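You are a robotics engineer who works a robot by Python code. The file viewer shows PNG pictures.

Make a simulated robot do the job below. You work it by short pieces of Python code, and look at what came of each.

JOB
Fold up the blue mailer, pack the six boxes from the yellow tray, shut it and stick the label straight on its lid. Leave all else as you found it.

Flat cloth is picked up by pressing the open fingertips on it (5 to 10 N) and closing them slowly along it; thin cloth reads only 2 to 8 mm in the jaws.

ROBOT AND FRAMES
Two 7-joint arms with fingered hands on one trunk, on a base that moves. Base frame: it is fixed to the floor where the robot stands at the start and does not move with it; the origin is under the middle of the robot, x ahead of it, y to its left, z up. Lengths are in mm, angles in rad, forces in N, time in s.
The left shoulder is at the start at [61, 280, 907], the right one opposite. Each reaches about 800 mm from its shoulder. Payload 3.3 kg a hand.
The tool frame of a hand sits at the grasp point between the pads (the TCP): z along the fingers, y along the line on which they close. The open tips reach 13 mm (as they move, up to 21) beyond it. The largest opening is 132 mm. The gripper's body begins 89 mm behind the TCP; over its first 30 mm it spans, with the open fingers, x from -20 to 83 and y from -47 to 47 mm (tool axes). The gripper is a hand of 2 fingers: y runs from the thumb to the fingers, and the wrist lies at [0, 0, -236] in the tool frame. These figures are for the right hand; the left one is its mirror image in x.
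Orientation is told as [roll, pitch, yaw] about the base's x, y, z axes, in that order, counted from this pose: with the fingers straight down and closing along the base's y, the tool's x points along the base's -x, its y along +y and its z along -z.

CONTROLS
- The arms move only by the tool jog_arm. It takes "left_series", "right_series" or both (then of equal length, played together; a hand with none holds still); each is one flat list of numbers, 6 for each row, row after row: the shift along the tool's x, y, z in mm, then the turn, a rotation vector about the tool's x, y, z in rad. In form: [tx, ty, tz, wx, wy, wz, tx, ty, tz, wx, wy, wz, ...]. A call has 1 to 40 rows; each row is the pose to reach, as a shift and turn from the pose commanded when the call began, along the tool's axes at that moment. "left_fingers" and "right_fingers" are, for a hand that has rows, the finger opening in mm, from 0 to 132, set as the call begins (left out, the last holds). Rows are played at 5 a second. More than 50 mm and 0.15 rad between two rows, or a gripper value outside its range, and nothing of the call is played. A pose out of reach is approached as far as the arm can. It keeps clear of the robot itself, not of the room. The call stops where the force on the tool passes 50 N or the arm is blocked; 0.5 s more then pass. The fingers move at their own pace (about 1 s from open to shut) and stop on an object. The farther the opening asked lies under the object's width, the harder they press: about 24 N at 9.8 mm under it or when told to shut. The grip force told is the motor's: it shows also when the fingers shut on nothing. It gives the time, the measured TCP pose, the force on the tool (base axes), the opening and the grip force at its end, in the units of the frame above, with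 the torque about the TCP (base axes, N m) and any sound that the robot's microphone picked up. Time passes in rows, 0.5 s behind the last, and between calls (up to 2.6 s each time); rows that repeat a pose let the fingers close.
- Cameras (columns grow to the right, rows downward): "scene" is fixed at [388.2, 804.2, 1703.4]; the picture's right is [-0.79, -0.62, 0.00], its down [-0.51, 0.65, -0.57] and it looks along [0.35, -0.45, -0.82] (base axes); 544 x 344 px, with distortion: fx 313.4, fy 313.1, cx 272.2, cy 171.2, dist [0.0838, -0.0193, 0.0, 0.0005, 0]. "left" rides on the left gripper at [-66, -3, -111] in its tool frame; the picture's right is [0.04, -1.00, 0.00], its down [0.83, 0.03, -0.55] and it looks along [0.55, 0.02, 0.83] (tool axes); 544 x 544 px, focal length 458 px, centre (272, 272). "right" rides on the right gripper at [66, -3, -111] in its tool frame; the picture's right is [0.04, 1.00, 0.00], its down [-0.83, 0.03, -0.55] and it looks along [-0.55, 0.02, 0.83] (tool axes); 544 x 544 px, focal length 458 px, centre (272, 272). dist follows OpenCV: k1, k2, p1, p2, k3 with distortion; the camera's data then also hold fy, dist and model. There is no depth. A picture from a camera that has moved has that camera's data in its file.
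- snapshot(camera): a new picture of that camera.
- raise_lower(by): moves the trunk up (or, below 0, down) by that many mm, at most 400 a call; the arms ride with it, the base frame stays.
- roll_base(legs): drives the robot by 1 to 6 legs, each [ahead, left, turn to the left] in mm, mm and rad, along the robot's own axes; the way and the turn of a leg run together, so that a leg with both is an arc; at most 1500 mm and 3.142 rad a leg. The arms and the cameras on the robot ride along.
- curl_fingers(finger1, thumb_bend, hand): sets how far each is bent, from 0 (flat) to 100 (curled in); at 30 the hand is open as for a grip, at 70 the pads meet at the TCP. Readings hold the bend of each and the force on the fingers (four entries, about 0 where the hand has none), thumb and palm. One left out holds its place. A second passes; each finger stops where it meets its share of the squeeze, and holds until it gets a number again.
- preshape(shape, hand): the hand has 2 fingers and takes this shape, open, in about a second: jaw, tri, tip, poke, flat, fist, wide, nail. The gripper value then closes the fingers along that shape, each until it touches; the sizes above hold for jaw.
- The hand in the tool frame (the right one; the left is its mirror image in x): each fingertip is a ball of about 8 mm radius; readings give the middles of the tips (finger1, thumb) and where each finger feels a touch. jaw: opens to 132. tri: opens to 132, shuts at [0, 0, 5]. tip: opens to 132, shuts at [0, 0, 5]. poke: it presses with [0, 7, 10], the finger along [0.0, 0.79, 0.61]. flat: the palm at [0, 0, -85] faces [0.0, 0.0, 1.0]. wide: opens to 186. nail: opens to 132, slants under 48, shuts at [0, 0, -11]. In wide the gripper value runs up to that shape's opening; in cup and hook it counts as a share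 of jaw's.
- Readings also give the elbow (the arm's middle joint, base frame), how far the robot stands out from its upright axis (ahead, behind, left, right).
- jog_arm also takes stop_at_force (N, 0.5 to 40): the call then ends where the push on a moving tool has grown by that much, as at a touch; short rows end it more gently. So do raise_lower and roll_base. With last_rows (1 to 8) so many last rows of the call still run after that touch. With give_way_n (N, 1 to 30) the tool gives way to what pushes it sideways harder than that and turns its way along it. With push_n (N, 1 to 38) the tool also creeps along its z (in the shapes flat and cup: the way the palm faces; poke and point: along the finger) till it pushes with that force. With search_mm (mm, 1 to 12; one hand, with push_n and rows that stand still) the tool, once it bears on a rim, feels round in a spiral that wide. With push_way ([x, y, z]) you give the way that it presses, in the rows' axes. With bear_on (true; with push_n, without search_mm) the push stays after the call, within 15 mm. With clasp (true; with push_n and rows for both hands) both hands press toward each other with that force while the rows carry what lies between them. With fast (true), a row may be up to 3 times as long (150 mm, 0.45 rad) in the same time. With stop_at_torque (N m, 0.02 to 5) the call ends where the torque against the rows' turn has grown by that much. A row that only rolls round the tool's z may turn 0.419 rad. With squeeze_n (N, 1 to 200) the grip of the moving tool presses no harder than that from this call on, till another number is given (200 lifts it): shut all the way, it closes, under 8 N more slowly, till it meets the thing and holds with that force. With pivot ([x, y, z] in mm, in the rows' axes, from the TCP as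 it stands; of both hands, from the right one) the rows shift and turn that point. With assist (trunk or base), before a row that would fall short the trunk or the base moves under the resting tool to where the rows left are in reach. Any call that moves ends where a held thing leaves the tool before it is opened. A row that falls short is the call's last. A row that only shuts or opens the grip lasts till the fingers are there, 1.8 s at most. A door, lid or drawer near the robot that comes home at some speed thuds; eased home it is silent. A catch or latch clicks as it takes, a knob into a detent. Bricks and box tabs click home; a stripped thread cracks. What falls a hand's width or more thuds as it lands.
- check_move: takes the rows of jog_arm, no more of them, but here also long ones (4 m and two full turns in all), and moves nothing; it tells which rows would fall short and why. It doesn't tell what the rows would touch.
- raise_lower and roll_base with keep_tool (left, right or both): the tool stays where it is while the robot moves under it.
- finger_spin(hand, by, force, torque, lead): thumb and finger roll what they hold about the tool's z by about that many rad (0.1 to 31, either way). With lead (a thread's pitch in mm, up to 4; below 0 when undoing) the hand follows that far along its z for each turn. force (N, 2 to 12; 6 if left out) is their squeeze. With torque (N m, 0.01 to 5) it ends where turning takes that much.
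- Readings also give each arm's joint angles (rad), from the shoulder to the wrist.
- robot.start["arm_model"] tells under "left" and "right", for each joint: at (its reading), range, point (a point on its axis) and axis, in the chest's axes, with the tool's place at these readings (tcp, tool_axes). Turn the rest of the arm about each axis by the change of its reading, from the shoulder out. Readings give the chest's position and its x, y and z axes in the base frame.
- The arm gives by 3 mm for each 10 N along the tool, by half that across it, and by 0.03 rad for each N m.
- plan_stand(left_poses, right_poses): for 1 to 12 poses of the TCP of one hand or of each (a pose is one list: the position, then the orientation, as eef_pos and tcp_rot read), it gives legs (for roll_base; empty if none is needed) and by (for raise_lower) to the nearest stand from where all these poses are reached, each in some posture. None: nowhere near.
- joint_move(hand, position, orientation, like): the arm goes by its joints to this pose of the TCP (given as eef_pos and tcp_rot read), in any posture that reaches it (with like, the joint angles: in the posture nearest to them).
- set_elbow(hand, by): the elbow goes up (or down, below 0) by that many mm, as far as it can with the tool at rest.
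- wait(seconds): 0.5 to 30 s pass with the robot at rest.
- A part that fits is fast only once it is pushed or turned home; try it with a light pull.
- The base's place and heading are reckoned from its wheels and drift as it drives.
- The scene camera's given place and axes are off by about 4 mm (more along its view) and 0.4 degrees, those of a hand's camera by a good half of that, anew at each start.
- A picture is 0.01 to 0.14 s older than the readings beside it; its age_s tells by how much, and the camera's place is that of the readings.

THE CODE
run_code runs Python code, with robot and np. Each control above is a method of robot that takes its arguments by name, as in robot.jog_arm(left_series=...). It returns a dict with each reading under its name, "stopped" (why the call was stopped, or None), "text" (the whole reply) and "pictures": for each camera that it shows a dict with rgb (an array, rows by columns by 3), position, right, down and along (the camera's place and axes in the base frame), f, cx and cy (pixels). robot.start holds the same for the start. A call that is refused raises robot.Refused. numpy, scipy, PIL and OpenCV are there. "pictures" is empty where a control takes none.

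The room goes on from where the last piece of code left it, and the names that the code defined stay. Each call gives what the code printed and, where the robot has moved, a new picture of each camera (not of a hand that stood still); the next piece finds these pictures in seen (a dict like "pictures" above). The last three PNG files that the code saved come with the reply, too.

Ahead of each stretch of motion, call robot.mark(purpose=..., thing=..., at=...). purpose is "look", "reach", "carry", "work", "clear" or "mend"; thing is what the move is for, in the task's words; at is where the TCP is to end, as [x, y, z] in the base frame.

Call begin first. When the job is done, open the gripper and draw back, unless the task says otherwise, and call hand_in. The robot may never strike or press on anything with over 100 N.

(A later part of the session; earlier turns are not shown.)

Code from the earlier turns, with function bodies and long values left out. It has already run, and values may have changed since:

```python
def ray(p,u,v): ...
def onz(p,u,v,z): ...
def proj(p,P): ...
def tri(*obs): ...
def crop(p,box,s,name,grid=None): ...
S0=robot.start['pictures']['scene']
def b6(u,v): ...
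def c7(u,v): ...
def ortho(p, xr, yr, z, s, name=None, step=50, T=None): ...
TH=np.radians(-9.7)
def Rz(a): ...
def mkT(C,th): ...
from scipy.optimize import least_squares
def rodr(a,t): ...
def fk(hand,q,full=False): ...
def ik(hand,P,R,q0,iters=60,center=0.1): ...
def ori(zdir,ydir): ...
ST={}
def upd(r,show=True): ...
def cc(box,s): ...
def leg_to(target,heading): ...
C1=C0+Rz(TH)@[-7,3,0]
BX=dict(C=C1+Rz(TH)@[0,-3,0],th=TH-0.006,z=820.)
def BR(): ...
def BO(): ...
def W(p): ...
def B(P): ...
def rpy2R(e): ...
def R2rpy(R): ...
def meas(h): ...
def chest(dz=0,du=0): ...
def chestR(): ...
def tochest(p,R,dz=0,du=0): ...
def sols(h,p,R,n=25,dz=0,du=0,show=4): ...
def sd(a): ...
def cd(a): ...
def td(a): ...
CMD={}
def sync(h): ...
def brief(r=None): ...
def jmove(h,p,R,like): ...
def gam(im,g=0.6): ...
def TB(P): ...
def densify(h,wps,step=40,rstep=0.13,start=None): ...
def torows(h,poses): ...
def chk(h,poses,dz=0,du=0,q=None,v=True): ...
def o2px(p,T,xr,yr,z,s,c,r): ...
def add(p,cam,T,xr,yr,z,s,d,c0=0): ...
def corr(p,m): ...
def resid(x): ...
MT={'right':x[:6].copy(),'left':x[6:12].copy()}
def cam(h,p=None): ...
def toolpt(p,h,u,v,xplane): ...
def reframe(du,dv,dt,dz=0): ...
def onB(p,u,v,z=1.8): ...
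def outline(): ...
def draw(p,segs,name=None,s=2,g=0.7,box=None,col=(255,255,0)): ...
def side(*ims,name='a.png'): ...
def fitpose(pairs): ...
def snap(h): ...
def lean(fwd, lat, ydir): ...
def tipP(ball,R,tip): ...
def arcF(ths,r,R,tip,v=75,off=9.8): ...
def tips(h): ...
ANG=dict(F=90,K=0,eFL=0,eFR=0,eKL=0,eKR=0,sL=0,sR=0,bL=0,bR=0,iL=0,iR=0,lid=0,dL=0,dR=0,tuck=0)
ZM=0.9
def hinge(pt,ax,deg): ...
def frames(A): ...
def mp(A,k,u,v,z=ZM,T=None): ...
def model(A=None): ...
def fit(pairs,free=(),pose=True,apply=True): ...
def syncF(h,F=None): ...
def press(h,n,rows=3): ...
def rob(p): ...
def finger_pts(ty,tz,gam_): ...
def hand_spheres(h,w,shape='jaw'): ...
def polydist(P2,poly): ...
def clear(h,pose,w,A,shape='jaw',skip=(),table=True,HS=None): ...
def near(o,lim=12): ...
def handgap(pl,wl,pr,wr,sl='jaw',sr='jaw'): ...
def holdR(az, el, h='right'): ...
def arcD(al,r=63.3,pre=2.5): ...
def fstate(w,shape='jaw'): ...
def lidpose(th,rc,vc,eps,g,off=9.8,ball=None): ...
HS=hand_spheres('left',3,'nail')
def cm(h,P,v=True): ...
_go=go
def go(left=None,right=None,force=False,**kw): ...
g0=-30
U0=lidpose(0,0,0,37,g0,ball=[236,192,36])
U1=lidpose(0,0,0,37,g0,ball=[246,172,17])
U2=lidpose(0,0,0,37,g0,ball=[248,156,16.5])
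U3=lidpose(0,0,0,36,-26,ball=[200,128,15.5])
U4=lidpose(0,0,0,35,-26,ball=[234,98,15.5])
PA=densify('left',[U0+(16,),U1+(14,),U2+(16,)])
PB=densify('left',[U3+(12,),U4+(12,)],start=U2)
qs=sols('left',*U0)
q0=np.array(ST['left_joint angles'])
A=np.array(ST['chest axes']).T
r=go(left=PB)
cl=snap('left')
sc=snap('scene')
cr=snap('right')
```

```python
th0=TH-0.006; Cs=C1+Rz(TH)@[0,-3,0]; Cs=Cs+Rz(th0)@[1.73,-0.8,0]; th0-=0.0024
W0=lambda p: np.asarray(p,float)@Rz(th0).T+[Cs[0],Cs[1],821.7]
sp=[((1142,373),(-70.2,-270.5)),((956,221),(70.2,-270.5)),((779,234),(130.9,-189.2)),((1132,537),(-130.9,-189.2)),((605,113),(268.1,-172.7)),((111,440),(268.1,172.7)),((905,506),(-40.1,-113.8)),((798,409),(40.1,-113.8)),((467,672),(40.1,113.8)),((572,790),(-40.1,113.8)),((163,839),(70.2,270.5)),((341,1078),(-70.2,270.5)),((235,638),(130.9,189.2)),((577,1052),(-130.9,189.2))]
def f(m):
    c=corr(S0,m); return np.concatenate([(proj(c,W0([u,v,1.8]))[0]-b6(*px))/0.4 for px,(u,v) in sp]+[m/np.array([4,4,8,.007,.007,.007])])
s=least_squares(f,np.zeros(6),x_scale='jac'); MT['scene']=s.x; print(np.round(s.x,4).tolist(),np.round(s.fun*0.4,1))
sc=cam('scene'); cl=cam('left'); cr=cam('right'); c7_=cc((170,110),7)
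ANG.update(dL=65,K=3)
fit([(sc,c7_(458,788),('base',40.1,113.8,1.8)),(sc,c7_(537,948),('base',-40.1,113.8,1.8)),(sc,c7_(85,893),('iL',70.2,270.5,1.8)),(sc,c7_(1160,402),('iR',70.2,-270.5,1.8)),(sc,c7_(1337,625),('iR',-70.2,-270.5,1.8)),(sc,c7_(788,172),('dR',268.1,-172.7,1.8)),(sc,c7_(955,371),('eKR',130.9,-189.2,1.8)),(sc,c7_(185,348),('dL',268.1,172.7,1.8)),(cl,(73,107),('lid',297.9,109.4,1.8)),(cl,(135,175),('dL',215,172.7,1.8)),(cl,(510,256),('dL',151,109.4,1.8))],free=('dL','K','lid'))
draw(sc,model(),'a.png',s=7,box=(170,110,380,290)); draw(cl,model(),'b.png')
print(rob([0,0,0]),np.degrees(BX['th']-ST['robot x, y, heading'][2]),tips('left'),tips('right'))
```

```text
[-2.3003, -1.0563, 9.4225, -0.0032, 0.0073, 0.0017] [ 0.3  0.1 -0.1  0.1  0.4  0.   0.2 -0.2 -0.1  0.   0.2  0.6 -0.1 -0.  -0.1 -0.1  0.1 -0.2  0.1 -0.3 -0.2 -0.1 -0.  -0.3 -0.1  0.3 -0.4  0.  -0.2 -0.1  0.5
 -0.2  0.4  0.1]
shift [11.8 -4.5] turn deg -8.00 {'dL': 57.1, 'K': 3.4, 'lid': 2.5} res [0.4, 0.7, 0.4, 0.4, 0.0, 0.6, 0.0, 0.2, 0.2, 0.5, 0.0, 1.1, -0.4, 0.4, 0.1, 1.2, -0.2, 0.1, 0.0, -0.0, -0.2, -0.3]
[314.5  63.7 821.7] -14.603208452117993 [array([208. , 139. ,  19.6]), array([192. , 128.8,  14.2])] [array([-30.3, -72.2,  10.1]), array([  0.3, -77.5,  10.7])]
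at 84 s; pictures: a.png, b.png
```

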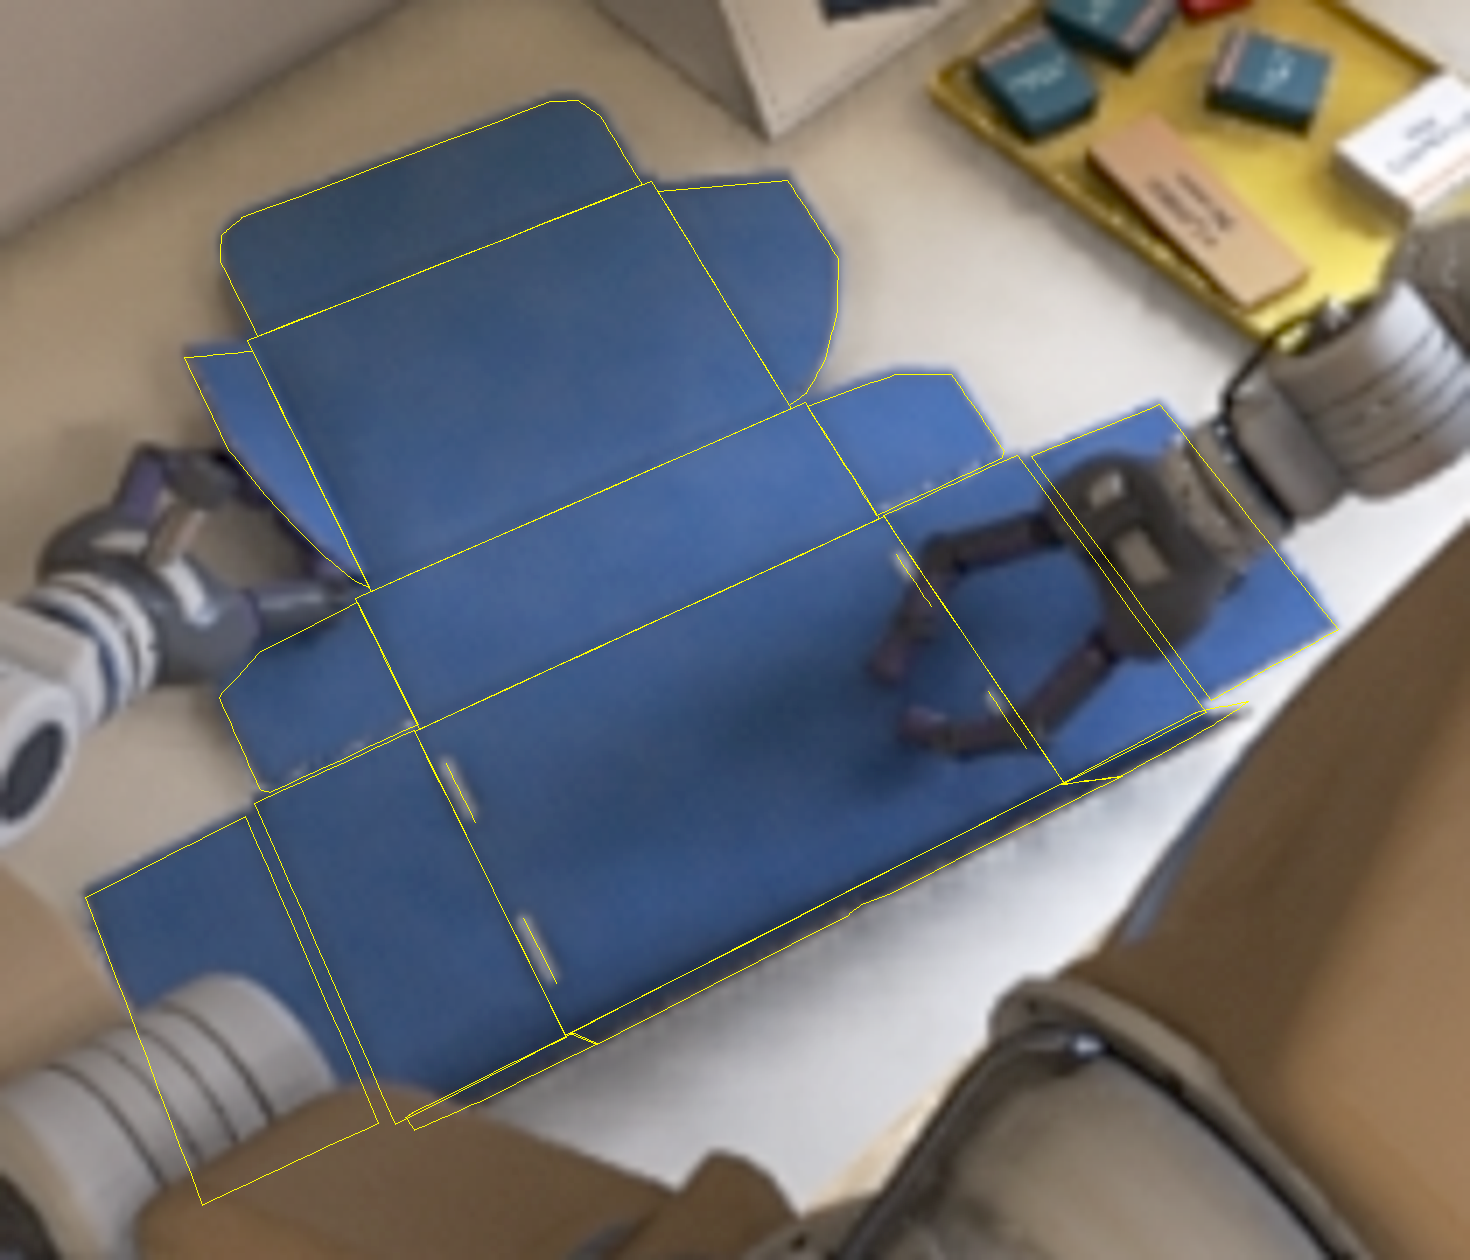

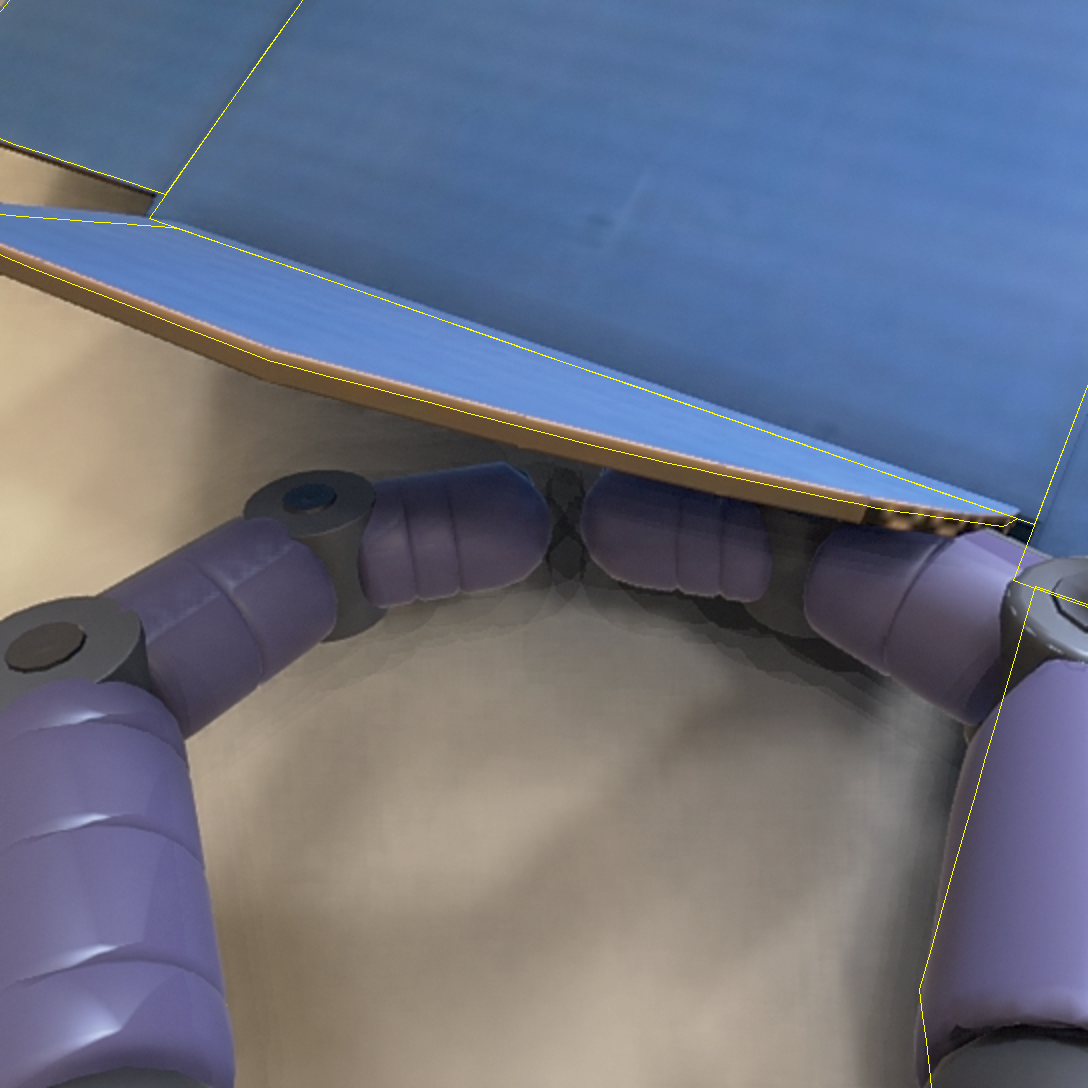

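```python
HSn=hand_spheres('left',3,'nail')
def flappose(th,rc,al,xc,eps,g):
    er=np.array([cd(th),0,sd(th)]); n=np.array([-sd(th),0,cd(th)]); ev=np.array([0,1.,0])
    R=lidpose(th,0,0,eps,g)[1]; S=HSn[0]; S=S[S[:,2]>-60]
    ex=cd(al)*ev+sd(al)*n; m=sd(al)*ev-cd(al)*n
    Cc=S[:,:3]@R.T; d=Cc@m-S[:,3]; w=np.exp(-(d-d.min())/1.0); w/=w.sum()
    root=np.array([76.7,109.4,ZM])
    p=root+ex*(xc-w@(Cc@ex))+m*(0.9-d.min())+er*(rc-(R@[0,0,-11])@er)
    return p,R
keys=[(0,146,35,31,33,-32),(3,146,46,30,33,-30),(15,146,47,30,32,-22),(30,146,47,30,29,-8),(45,146,47,30,24,8),(60,146,47,29,17,20),(75,146,47,28,9,30),(90,146,47,28,2,35),(110,146,47,28,-6,35),(128,146,47,28,-10,32)]
K=np.array(keys,float)
def fp(t): return flappose(t,*[np.interp(t,K[:,0],K[:,j]) for j in range(1,6)])
sync('left')
PA=densify('left',[fp(0)+(12,)]); PC=[fp(t) for t in(3,7,12,18,24,31,38,45)]; PD=[fp(t) for t in np.arange(52,129,7.5)]
q,_,_=chk('left',PA);q,_,_=chk('left',PC,q=q);chk('left',PD,q=q); cm('left',PA+PC+PD)
for t in(0,3,12,24,45,70,90,110,128): print(t,fp(t)[0],near(clear('left',fp(t),3,dict(ANG,K=t,lid=0,dL=np.interp(t,K[:,0],K[:,2])),HS=HSn),10),near(clear('right',meas('right'),14,dict(ANG,K=t,lid=0),skip=('base','F','eFR','sR','iR'),table=False),10))
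print(meas('left')[0],[p[0] for p in PA])
```

```text
left rows 3 min margin (np.float64(0.34), 2) bad [] end q [1.07, 0.27, -1.37, 0.38, -0.62, 0.78, 1.79]
left rows 8 min margin (np.float64(0.44), 0) bad [] end q [1.35, 0.41, -1.82, 0.6, -0.54, 1.27, 1.47]
left rows 11 min margin (np.float64(0.61), 3) bad [] end q [1.2, 1.19, -1.59, 1.87, -0.6, 0.59, -0.01]
check left : every row is in reach
0 [228.5 126.6  -0.5] {'table': (-8.5, 'tmid'), 'dL': (0.2, 'tprox'), 'eKL': (4.8, 'tprox'), 'lid': (9.0, 'tmid')} {}
3 [227.5 132.5  19. ] {'dL': (0.0, 'tmid'), 'table': (9.8, 'tmid')} {}
12 [221.9 130.   41.5] {'dL': (-0.0, 'tmid')} {}
24 [208.9 126.5  69.4] {'dL': (0.0, 'tdist')} {}
45 [171.8 125.8 110.1] {'dL': (-0.0, 'ftip')} {}
70 [113.4 130.4 137.7] {'dL': (-0.0, 'fmid')} {}
90 [ 63.8 134.9 140.6] {'dL': (0.0, 'fmid')} {}
110 [ 16.5 135.  127.7] {'dL': (-0.0, 'fmid')} {}
128 [-20.4 133.3 103. ] {'dL': (-0.0, 'fmid')} {'dR': (-4.8, 'palm')}
[207.3 126.9  11.5] [array([214.4, 126.8,   7.5]), array([221.5, 126.7,   3.5]), array([228.5, 126.6,  -0.5])]
at 84 s; pictures: scene
```

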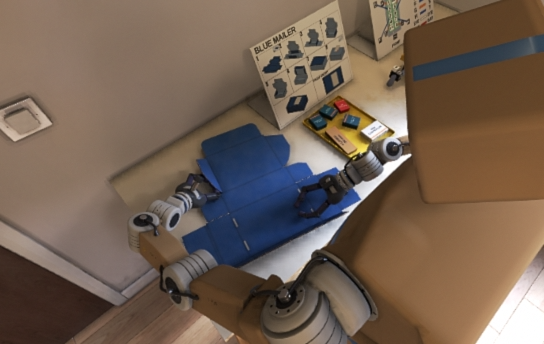

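```python
K[:,1]=140
R3_=fp(3)[1]
PA=densify('left',[([212,138,11.5],R3_,12),([221,138,12],R3_,12)]); PC=[fp(t) for t in(3,7,12,18,24,31,38,45)]
for P_ in PA: print(near(clear('left',P_,3,dict(ANG,K=1,lid=0,dL=38),HS=HSn),6))
robot.mark(purpose='work',thing='back wall and lid (fold up)',at=W(fp(128)[0]).tolist())
r=go(left=PA+PC); print(tips('left'))
ANG.update(K=45,lid=0,dL=47)
cl=snap('left'); sc=snap('scene'); draw(cl,model(),'a.png'); draw(sc,model(),'b.png',s=6,box=(170,110,380,290))
```

```text
{'dL': (-3.7, 'tmid'), 'table': (4.0, 'tmid'), 'eKL': (5.5, 'tprox')}
{'dL': (2.0, 'tmid'), 'eKL': (2.1, 'tprox'), 'table': (2.3, 'tmid')}
{'dL': (1.7, 'tmid'), 'table': (2.8, 'tmid'), 'eKL': (5.2, 'tprox')}
left  p [170.6 123.5 106.1] z [0.19, -0.9, -0.38] y [0.74, -0.13, 0.66] F [ 0.4 -0.5 -0.4] w 2.9 g 0.0 ff [0.0, 0.0, 0.1, 0.1, 0.0, 0.1]
      q [1.34, 0.39, -1.75, 0.56, -0.74, 1.24, 1.29] tips [[0.2, 8.4, -11.9], [0.5, -9.6, -10.8]] nail [74.0, 60.0]
right p [-15.5 -78.9  12.7] z [0.12, 0.8, -0.59] y [-0.99, 0.14, -0.01] F [ 6.4 -4.  33.7] w 13.4 g 0.0 ff [14.9, 0.0, 0.0, 0.1, 18.7, 0.0]
      q [0.34, 0.64, -1.12, 2.14, -0.42, -0.62, -0.87] tips [[0.3, 15.0, 4.8], [0.4, -15.0, 5.2]] jaw [66.0, 66.0]
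t 86.9 stopped None ['right_still pressing with: 33', 'right_touch: [[4.4, 14.2, 13.8], [5.2, -17.1, 13.0]]', "left joints allow a turn about the tool's z of: [5.585, -1.745]"]
[array([174.7, 133.3, 116.1]), array([161.8, 134.7, 103.5])]
at 87 s; pictures: scene, left, a.png, b.png
```

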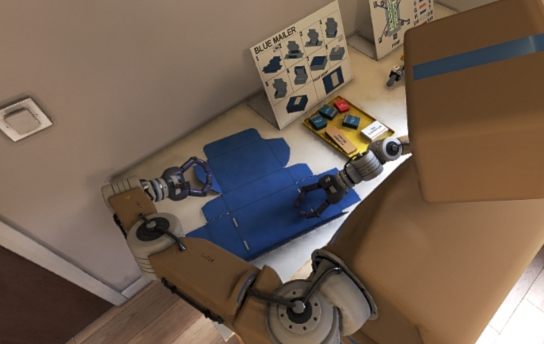

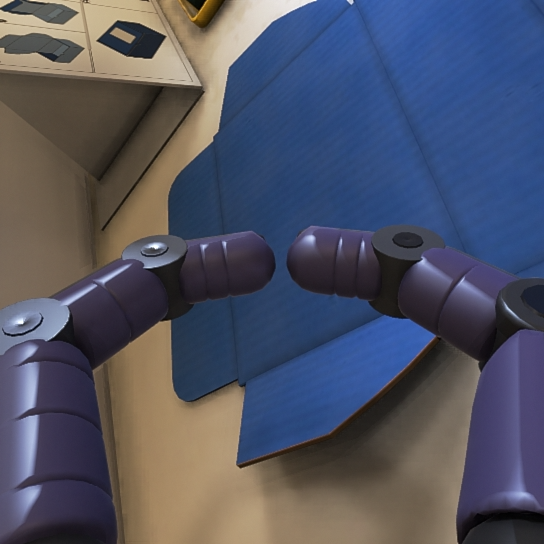

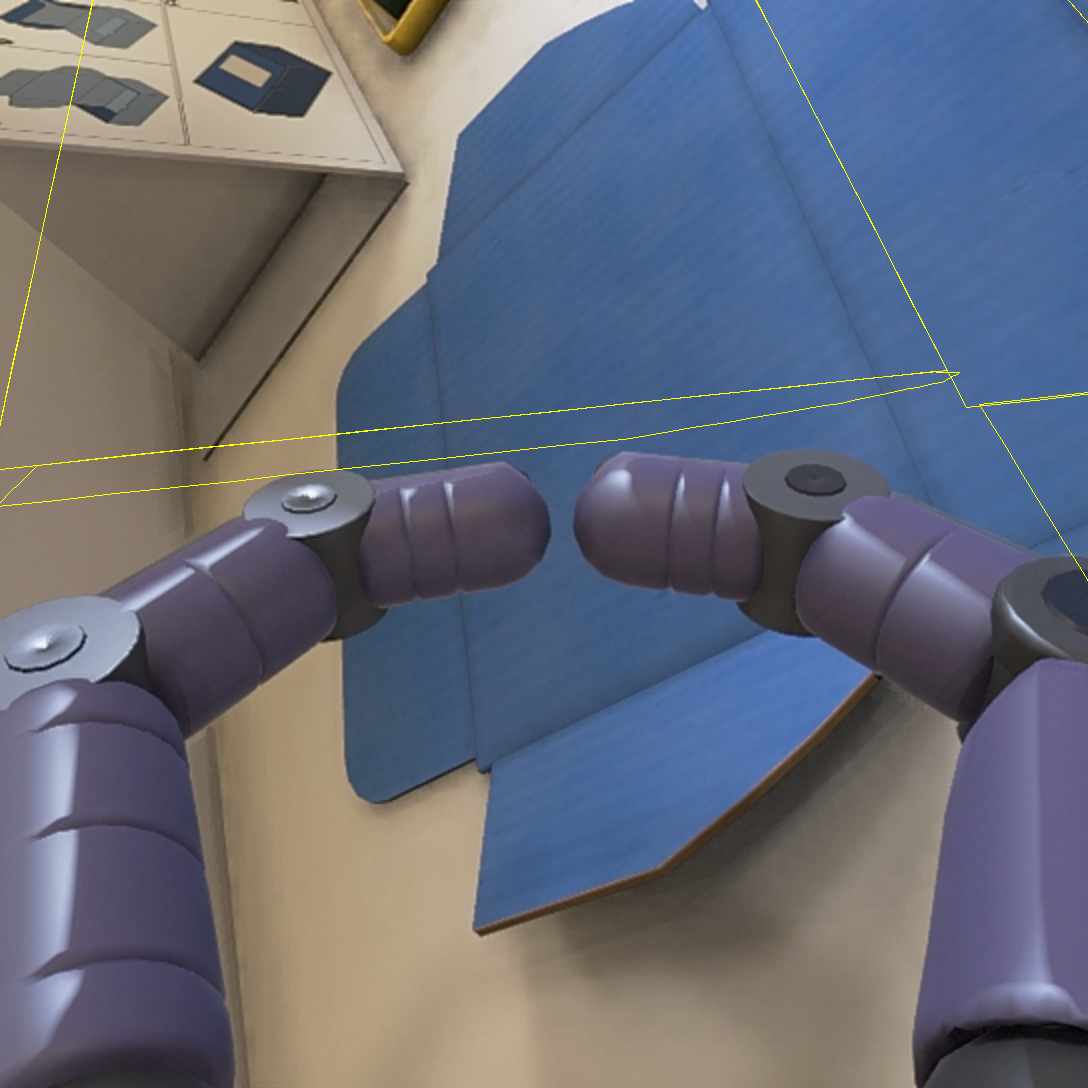

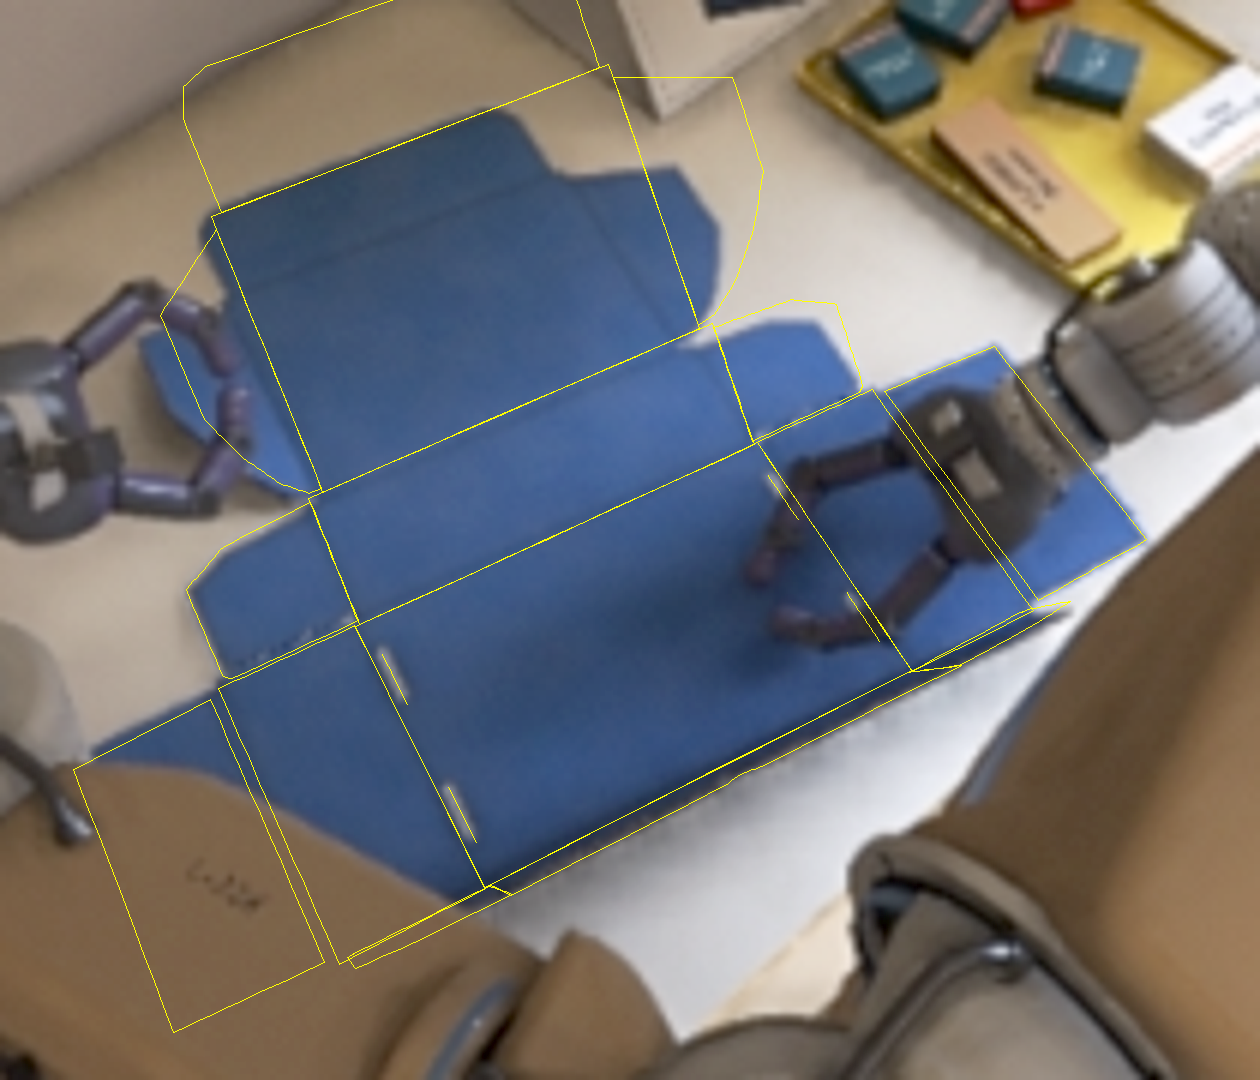

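```python
cl=cam('left'); sc=cam('scene'); c6_=cc((170,110),6)
ANG.update(K=0,lid=0,dL=42)
fit([(cl,(238,463.5),('dL',268.1,172.7,1.8)),(cl,(329,433),('dL',215,172.7,1.8)),(cl,(241,386),('lid',297.9,109.4,1.8)),(cl,(213.5,136),('lid',297.9,-109.4,1.8)),(cl,(229,67),('dR',268.1,-172.7,1.8)),(sc,c6_(394,677),('base',40.1,113.8,1.8)),(sc,c6_(461,813),('base',-40.1,113.8,1.8)),(sc,c6_(995,345),('iR',70.2,-270.5,1.8)),(sc,c6_(1146,537),('iR',-70.2,-270.5,1.8))],free=('dL','K','lid'))
def pinchpose(th,g,al=60,xc=45,r=135):
    er=np.array([cd(th),0,sd(th)]); n=np.array([-sd(th),0,cd(th)]); ev=np.array([0,1.,0])
    ex=cd(al)*ev+sd(al)*n; nf=-sd(al)*ev+cd(al)*n; a=cd(g)*ex+sd(g)*er
    return tipP(np.array([76.7,109.4,ZM])+r*er+xc*ex,ori(-a,nf),[0,0,-11])
for dz in(0,80,150):
  for th,gs in((0,(-25,-15)),(45,(15,35)),(90,(45,65)),(110,(55,70,80)),(122,(50,65,80))):
    for g in gs:
        P_=pinchpose(th,g); print(dz,th,g,rob(P_[0]-236*P_[1][:,2]),end=''); sols('left',*P_,n=8,dz=dz,show=1)
```

```text
shift [0.4 2.7] turn deg -0.18 {'dL': 34.5, 'K': -1.4, 'lid': 0.8} res [0.6, 0.6, -0.3, -0.7, -0.1, -0.6, -0.4, 0.5, -0.1, 0.1, -0.8, 0.5, -0.7, 0.6, -0.6, 0.5, -0.5, 0.8]
0 0 -25 [ 488.   262.7 1038.2]   mg 0.76 [1.33, 0.46, -1.63, 1.07, -0.71, 0.19, 0.49] elbow [281.4 383.5 -64.8]
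0 0 -15 [ 525.3  259.7 1049.8]   mg 0.53 [1.4, 0.21, -1.74, 0.57, -0.92, 0.53, 0.32] elbow [302.3 311.2 -51.1]
0 45 15 [ 427.9  285.5 1119.9]   mg 0.67 [1.5, 0.75, -1.63, 1.63, -0.79, 0.1, 0.35] elbow [247.  457.6 -16.8]
0 45 35 [ 491.6  251.6 1149.7]   mg 0.30 [1.64, 0.41, -1.73, 1.13, -1.17, 0.43, 0.2] elbow [293.7 369.9  17.9]
0 90 45 [ 272.8  296.3 1116.7]   mg 0.18 [0.85, 1.03, -0.9, 2.34, -1.02, -0.48, 0.13] elbow [155.3 517.1 -96.6]
0 90 65 [ 318.2  251.2 1161.5]   mg 0.32 [1.71, 0.8, -1.71, 2.19, -1.11, -0.21, 0.58] elbow [238.4 467.1  28.6]
0 110 55 [ 197.3  300.6 1071.1]   mg 0.01 [0.86, 1.26, -1.55, 2.5, -0.05, -0.75, -0.58] elbow [103.9 548.  -73.1]
0 110 70 [ 222.7  267.  1112. ]   mg 0.00 [-1.02, 2.57, 0.37, 2.51, -0.09, -0.82, 0.37] elbow [242.  428.8 110.7]
0 110 80 [ 244.3  241.7 1132.8]   mg 0.04 [1.78, 0.7, -1.94, 2.48, -1.15, -0.59, 0.89] elbow [252.9 446.1  40.5]
0 122 50 [149.7 321.2 996.2]   mg 0.14 [-0.53, 0.25, 0.29, 2.37, -0.85, -0.32, -1.36] elbow [-102.3  358.2 -254.8]
0 122 65 [ 162.4  292.3 1045.7]   none
0 122 80 [ 186.   257.1 1086.4]   none
80 0 -25 [ 488.   262.7 1038.2]   mg 0.68 [1.16, 0.31, -1.61, 0.72, -0.63, 0.29, 0.29] elbow [ 278.4  340.1 -113.5]
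80 0 -15 [ 525.3  259.7 1049.8]   mg 0.27 [0.98, -0.09, 0.57, 0.31, -0.21, -1.19, -1.84] elbow [ 272.3  269.  -140.3]
80 45 15 [ 427.9  285.5 1119.9]   mg 0.44 [0.98, 0.64, -1.04, 1.41, -1.03, -0.11, -0.06] elbow [ 231.8  432.3 -123.8]
80 45 35 [ 491.6  251.6 1149.7]   mg 0.29 [1.41, 0.36, -1.6, 0.94, -1.17, 0.29, 0.01] elbow [295.6 353.7 -42.7]
80 90 45 [ 272.8  296.3 1116.7]   mg 0.36 [0.4, 0.91, -0.68, 2.16, -0.83, -0.56, -0.33] elbow [ 111.9  497.8 -168. ]
80 90 65 [ 318.2  251.2 1161.5]   mg 0.37 [1.3, 0.8, -1.53, 2.07, -1.1, -0.43, 0.33] elbow [232.3 467.3 -56.9]
80 110 55 [ 197.3  300.6 1071.1]   mg 0.25 [0.46, 1.13, -1.4, 2.26, 0.21, -0.61, -0.91] elbow [  86.6  530.7 -130.4]
80 110 70 [ 222.7  267.  1112. ]   mg 0.20 [0.4, 0.91, -0.83, 2.32, -0.88, -0.91, -0.26] elbow [ 110.5  495.8 -171.4]
80 110 80 [ 244.3  241.7 1132.8]   mg 0.22 [1.22, 0.79, -1.64, 2.29, -1.12, -0.83, 0.47] elbow [226.1 466.9 -77.5]
80 122 50 [149.7 321.2 996.2]   mg 0.45 [0.01, 1.03, -1.22, 2.06, 0.56, -0.13, -1.3] elbow [  27.7  515.7 -170.6]
80 122 65 [ 162.4  292.3 1045.7]   mg 0.27 [-0.47, 0.06, 0.25, 2.24, -0.89, -0.63, -1.57] elbow [ -91.   303.4 -270.4]
80 122 80 [ 186.   257.1 1086.4]   mg 0.17 [-0.29, 0.4, -0.13, 2.34, -0.77, -1.08, -1.15] elbow [ -32.4  387.8 -266.4]
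150 0 -25 [ 488.   262.7 1038.2]   none
150 0 -15 [ 525.3  259.7 1049.8]   none
150 45 15 [ 427.9  285.5 1119.9]   mg 0.84 [1.09, 0.61, -1.52, 1.27, -0.63, 0.07, -0.01] elbow [ 242.5  423.4 -115.2]
150 45 35 [ 491.6  251.6 1149.7]   mg 0.44 [1.3, 0.24, -1.72, 0.7, -1.02, 0.38, -0.09] elbow [294.5 321.8 -78.5]
150 90 45 [ 272.8  296.3 1116.7]   mg 0.58 [0.06, 0.6, -0.32, 1.93, -0.86, -0.58, -0.82] elbow [  58.4  436.6 -241.9]
150 90 65 [ 318.2  251.2 1161.5]   mg 0.61 [1.15, 0.77, -1.63, 1.91, -0.84, -0.5, 0.1] elbow [224.7 461.8 -92.1]
150 110 55 [ 197.3  300.6 1071.1]   mg 0.51 [0.56, 1.0, -1.71, 2.0, 0.43, -0.46, -0.95] elbow [ 109.2  509.3 -153.5]
150 110 70 [ 222.7  267.  1112. ]   mg 0.43 [-0.21, 0.32, -0.09, 2.08, -0.83, -0.93, -1.23] elbow [ -12.7  368.  -276.4]
150 110 80 [ 244.3  241.7 1132.8]   mg 0.44 [0.48, 0.78, -1.01, 2.08, -0.9, -0.97, -0.27] elbow [ 134.6  466.3 -190.1]
150 122 50 [149.7 321.2 996.2]   mg 0.77 [0.15, 0.89, -1.48, 1.73, 0.7, 0.01, -1.19] elbow [  50.8  488.2 -200.6]
150 122 65 [ 162.4  292.3 1045.7]   mg 0.55 [0.32, 0.94, -1.6, 1.96, 0.63, -0.44, -1.21] elbow [  76.5  497.7 -183.8]
150 122 80 [ 186.   257.1 1086.4]   mg 0.42 [-0.42, 0.17, -0.1, 2.09, -0.38, -0.88, -1.79] elbow [ -74.9  327.  -273.1]
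at 87 s; pictures: none, as the robot has not moved
```

```python
ANG.update(K=0,lid=0,dL=35)
robot.mark(purpose='reach',thing='left side flap of the lid (as a handle)',at=W(pinchpose(0,-28)[0]).tolist())
r=upd(robot.raise_lower(by=70,keep_tool='both'),False); brief(r); sync('left')
g0=-28; Rp=pinchpose(0,g0)[1]; to=np.array([0,-17.3,-11])
def outer(x,gap,al=35,u=210): return tipP([u,109.4+x*cd(al)+(8.9+gap)*sd(al),ZM+x*sd(al)-(8.9+gap)*cd(al)],Rp,to)
PA=densify('left',[outer(105,7)+(25,),outer(80,6)+(14,),outer(60,4)+(10,),outer(46,1)+(8,),outer(45,0,48)+(8,),outer(45,0,60)+(8,)],rstep=0.145)
chk('left',PA); cm('left',PA); HS=hand_spheres('left',18,'nail')
for i,P_ in enumerate(PA): print(i,P_[0],near(clear('left',P_,18,ANG,HS=HS),8))
```

```text
left  p [171.2 122.1 105.3] z [0.19, -0.9, -0.38] y [0.74, -0.13, 0.66] F [-0.2 -0.5  0.9] w 2.9 g 0.1 ff [0.0, 0.0, 0.0, 0.0, 0.0, 0.1]
      q [1.18, 0.24, -1.92, 0.22, -0.25, 1.45, 1.62] tips [[0.2, 8.4, -11.9], [0.5, -9.6, -10.8]] nail [74.0, 60.0]
right p [-15.9 -81.3  12.4] z [0.11, 0.8, -0.59] y [-0.99, 0.13, -0.01] F [ 5.  -4.3 32.3] w 15.7 g 0.1 ff [16.1, 0.0, 0.1, 0.1, 16.5, 0.0]
      q [0.28, 0.61, -1.16, 1.96, -0.3, -0.49, -1.03] tips [[0.3, 15.0, 4.8], [-0.5, -16.3, 4.6]] jaw [66.0, 65.0]
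t 88.4 stopped None ['left hand out of reach, approached as far as the arm can: row 1', 'right_still pressing with: 33', 'right_touch: [[5.5, 13.8, 13.5], [4.9, -17.3, 14.5]]']
left rows 20 min margin (np.float64(0.2), 0) bad [] end q [1.12, 0.42, -1.4, 0.99, -0.72, 0.06, 0.28]
check left : every row is in reach
0 [176.1 129.1  99. ] {}
1 [181.  136.   92.6] {}
2 [185.9 143.   86.3] {}
3 [190.8 149.9  80. ] {}
4 [195.6 156.9  73.7] {}
5 [200.5 163.8  67.3] {}
6 [205.4 170.8  61. ] {}
7 [210.3 177.7  54.7] {}
8 [215.2 184.7  48.3] {}
9 [215.2 174.2  41.6] {}
10 [215.2 163.6  34.8] {}
11 [215.2 157.8  31.5] {}
12 [215.2 152.   28.3] {'dL': (5.7, 'ttip')}
13 [215.2 146.1  25. ] {'dL': (4.0, 'ttip')}
14 [215.2 139.5  22.2] {'dL': (2.5, 'ttip')}
15 [215.2 132.9  19.4] {'dL': (1.0, 'ttip'), 'table': (7.9, 'tmid')}
16 [215.2 129.6  24. ] {'dL': (-4.7, 'ttip')}
17 [215.2 126.3  28.6] {'dL': (-7.4, 'ttip')}
18 [215.2 123.   32.1] {'dL': (-7.1, 'tdist')}
19 [215.2 119.8  35.7] {'dL': (-7.3, 'tmid')}
at 88 s; pictures: scene
```

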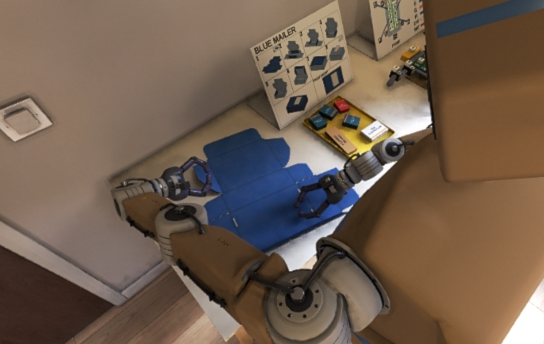

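```python
print(ST['chest position'],ST['trunk travel left (down, up)'])
r=go(left=PA,lf=18); print(tips('left'))
cl=snap('left'); draw(cl,model(dict(ANG,dL=60)),'a.png')
```

```text
[330.1, 445.2, 1269.0] [-552.0, 209.0]
left  p [212.2 119.1  36.7] z [0.47, -0.44, -0.76] y [0.01, -0.86, 0.5] F [ 0.5  0.6 -0.8] w 18.8 g 0.1 ff [0.0, 0.0, 0.0, 0.1, 1.2, 0.0]
      q [1.32, 0.45, -1.89, 1.12, -0.4, 0.17, 0.64] tips [[-0.4, 17.1, -10.7], [0.5, -17.9, -11.1]] nail [70.0, 54.0]
right p [-16.1 -80.6  14. ] z [0.11, 0.8, -0.59] y [-0.99, 0.13, -0.0] F [ 4.1 -5.4 32.3] w 14.4 g 0.1 ff [20.0, 0.0, 0.0, 0.0, 13.2, 0.1]
      q [0.28, 0.61, -1.16, 1.96, -0.3, -0.48, -1.02] tips [[0.3, 15.0, 4.8], [0.1, -16.7, 5.2]] jaw [66.0, 65.0]
t 92.8 stopped None ['left_touch: [-, [-0.3, -11.1, -11.9]]', 'right_still pressing with: 33', 'right_touch: [[5.1, 12.6, 13.9], [4.9, -17.6, 13.9]]', "left joints allow a turn about the tool's z of: [4.014, -4.363]"]
[array([206.9, 108.9,  53.3]), array([207.3, 139.5,  36.4])]
at 93 s; pictures: scene, left, a.png
```

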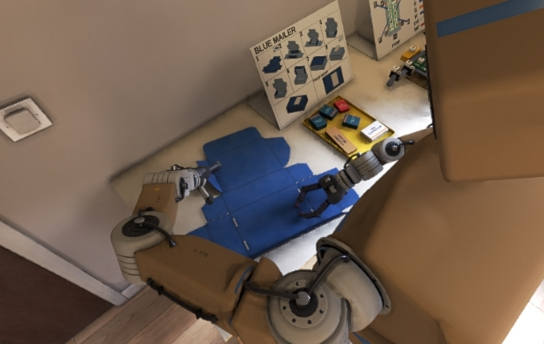

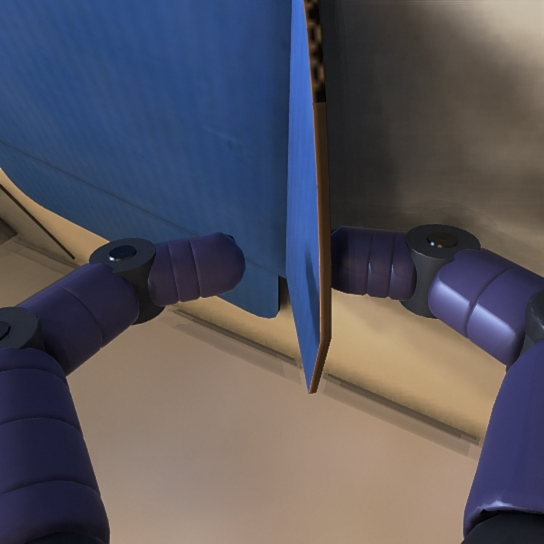

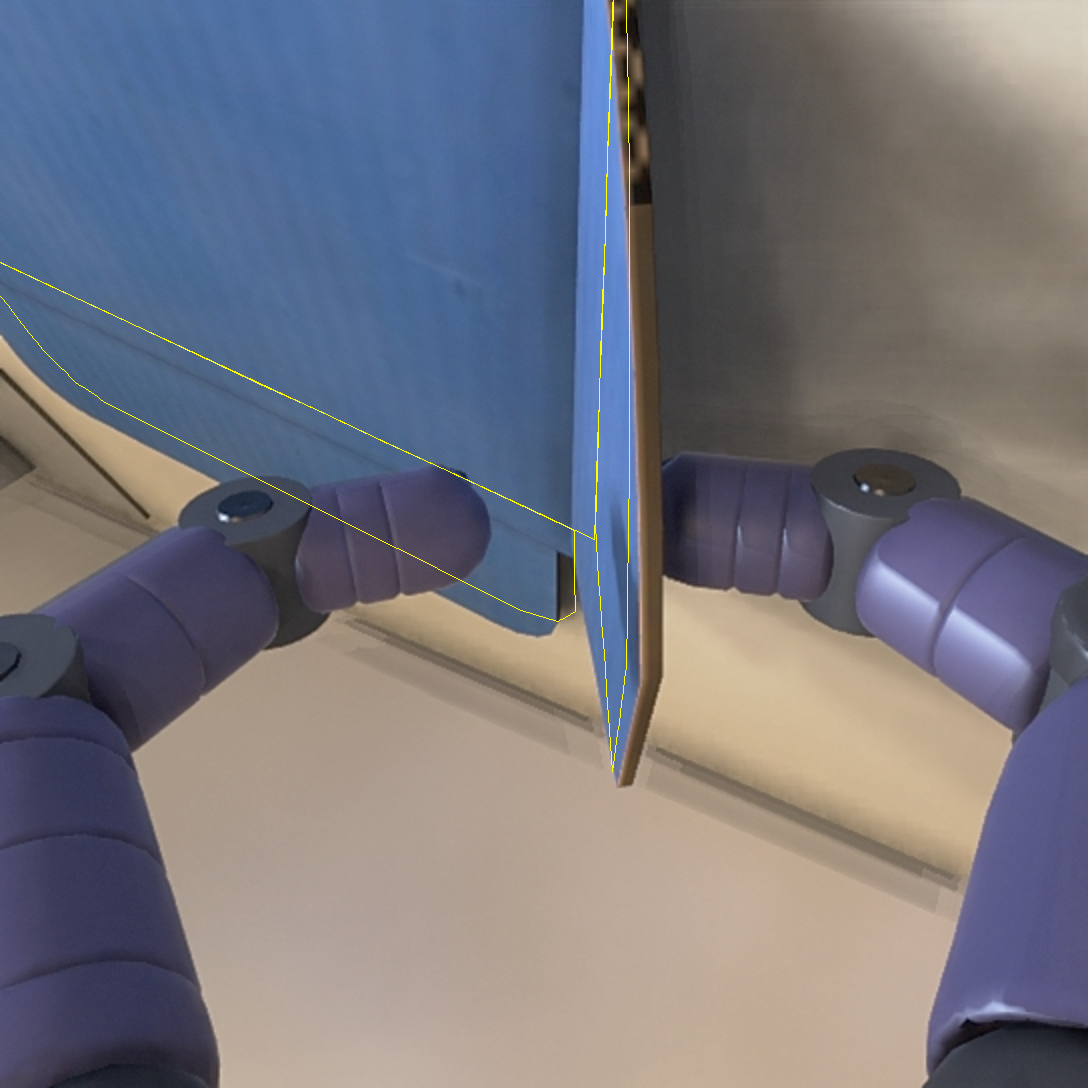

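```python
robot.mark(purpose='work',thing='left side flap of the lid (pinch)',at=W(CMD['left'][0]).tolist())
r=go(left=[CMD['left']]*2,lf=0,squeeze_n=16); print(tips('left'))
cl=snap('left'); sc=snap('scene'); draw(cl,model(dict(ANG,dL=55,K=3)),'a.png')
```

```text
left  p [212.  119.   36.6] z [0.47, -0.44, -0.76] y [0.01, -0.86, 0.5] F [-1.1  1.2  0.2] w 0.0 g 15.7 ff [12.4, 0.0, 0.0, 0.1, 13.3, 0.0]
      q [1.32, 0.45, -1.89, 1.12, -0.4, 0.17, 0.63] tips [[0.0, 2.6, -12.9], [-0.2, -11.6, -11.8]] nail [77.0, 89.0]
right p [-15.7 -80.5  13.9] z [0.11, 0.8, -0.59] y [-0.99, 0.13, -0.01] F [ 6.1 -4.9 32.9] w 15.0 g 0.1 ff [17.0, 0.0, 0.0, 0.0, 15.7, 0.0]
      q [0.28, 0.61, -1.16, 1.96, -0.3, -0.49, -1.03] tips [[0.3, 15.0, 4.8], [0.6, -16.4, 3.5]] jaw [66.0, 65.0]
t 94.7 stopped None ['left_mean force: [0.12, 0.72, -0.55]', 'left_touch: [[3.5, -4.6, -6.1], [0.0, -7.5, -12.4]]', 'right_mean force: [2.88, -6.37, 32.77]', 'right_still pressing with: 33', 'right_touch: [[5.2, 13.8, 14.2], [4.7, -17.4, 13.6]]', "left joints allow a turn about the tool's z of: [4.014, -4.363]"]
[array([206. , 122.4,  47.8]), array([206.2, 134.2,  39.7])]
at 95 s; pictures: scene, left, a.png
```

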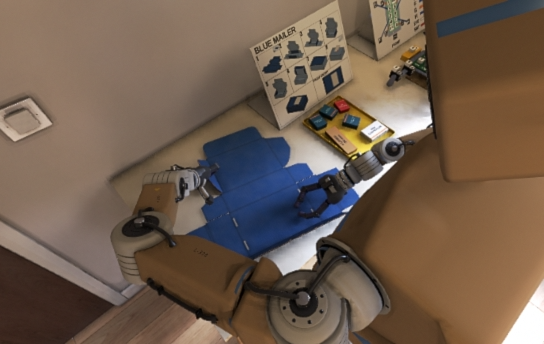

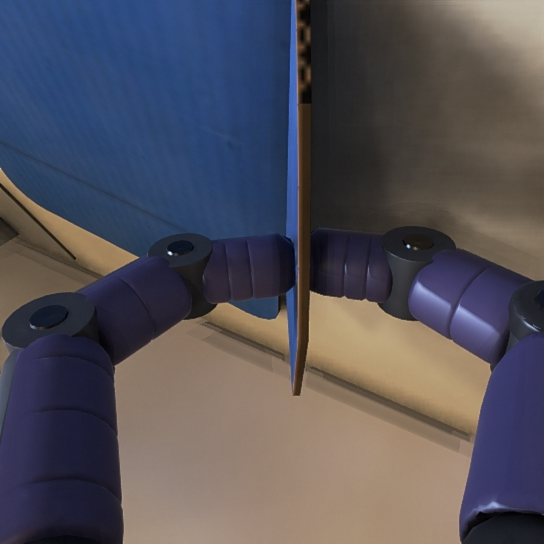

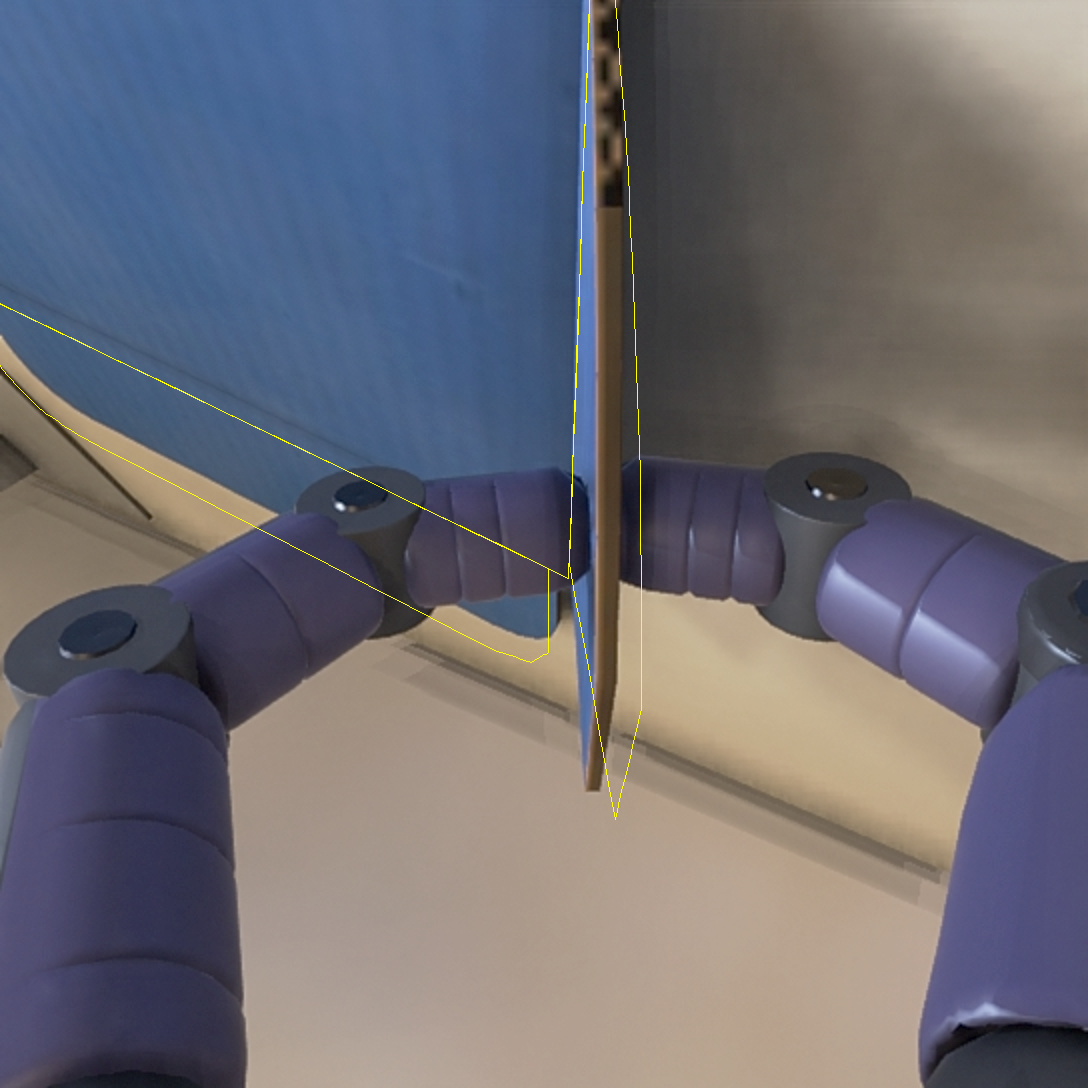

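```python
pp=np.array([0,-4.5,-12.3])
def pinchpose(th,g=None,al=63,xc=44,r=130.4):
    if g is None: g=np.interp(th,[1.5,45,90,122],[-28,14,42,50])
    er=np.array([cd(th),0,sd(th)]); n=np.array([-sd(th),0,cd(th)]); ev=np.array([0,1.,0])
    ex=cd(al)*ev+sd(al)*n; nf=-sd(al)*ev+cd(al)*n; a=cd(g)*ex+sd(g)*er
    return tipP(np.array([76.7,109.4,ZM])+r*er+xc*ex,ori(-a,nf),pp)
print(pinchpose(1.5)[0],CMD['left'][0])
P1=[pinchpose(t) for t in(4,8,14,21,29,37,45)]; P2=[pinchpose(t) for t in np.arange(52,123,7)]
q,_,_=chk('left',P1); chk('left',P2,q=q); cm('left',P1+P2)
HS=hand_spheres('left',0,'nail')
for t in(45,90,108,122): print(t,near(clear('left',pinchpose(t),0,dict(ANG,K=t,dL=63),HS=HS,skip=('dL',)),15),handgap(pinchpose(t),0,meas('right'),14,'nail'))
robot.mark(purpose='work',thing='back wall and lid (fold up)',at=W(P2[-1][0]).tolist())
r=go(left=P1); print(tips('left'))
ANG.update(K=45,dL=63)
cl=snap('left'); sc=snap('scene'); draw(cl,model(),'a.png'); draw(sc,model(),'b.png',s=6,box=(170,90,380,290))
```

```text
[212.  120.4  36. ] [215.2 119.8  35.7]
left rows 7 min margin (np.float64(0.7), 6) bad [] end q [1.3, 0.73, -1.53, 1.62, -0.77, -0.06, 0.28]
left rows 11 min margin (np.float64(0.19), 7) bad [] end q [0.12, 1.06, -1.4, 2.18, 0.7, -0.24, -1.31]
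check left : every row is in reach
45 {} (235.2, 'fprox', 'tmid')
90 {} (201.4, 'fprox', 'ftip')
108 {} (181.6, 'fprox', 'ftip')
122 {'eFL': (14.2, 'cam')} (169.2, 'fprox', 'fdist')
left  p [144.  121.3 112.7] z [0.44, -0.44, -0.78] y [-0.32, -0.89, 0.33] F [ 1.7  0.1 -3. ] w 0.0 g 15.9 ff [11.4, 0.0, 0.0, 0.1, 12.2, 0.0]
      q [1.55, 0.71, -1.95, 1.68, -0.5, 0.0, 0.44] tips [[0.4, 2.4, -11.9], [-0.2, -11.6, -11.8]] nail [77.0, 58.0]
right p [-17.5 -80.8  13.1] z [0.11, 0.8, -0.59] y [-0.99, 0.13, -0.01] F [ 3.9 -3.2 33. ] w 13.7 g 0.0 ff [16.9, 0.0, 0.0, 0.0, 16.4, 0.1]
      q [0.28, 0.6, -1.16, 1.95, -0.3, -0.48, -1.03] tips [[0.3, 15.0, 4.8], [-0.2, -15.6, 4.0]] jaw [66.0, 66.0]
t 96.6 stopped None ['left_touch: [[0.1, -4.3, -8.1], [0.2, -7.3, -11.7]]', 'right_still pressing with: 33', 'right_touch: [[4.8, 13.6, 13.7], [5.4, -17.4, 14.1]]', "left joints allow a turn about the tool's z of: [3.665, -2.793]"]
[array([138.3, 124.4, 123. ]), array([142.3, 136.9, 118. ])]
at 97 s; pictures: scene, left, a.png, b.png
```

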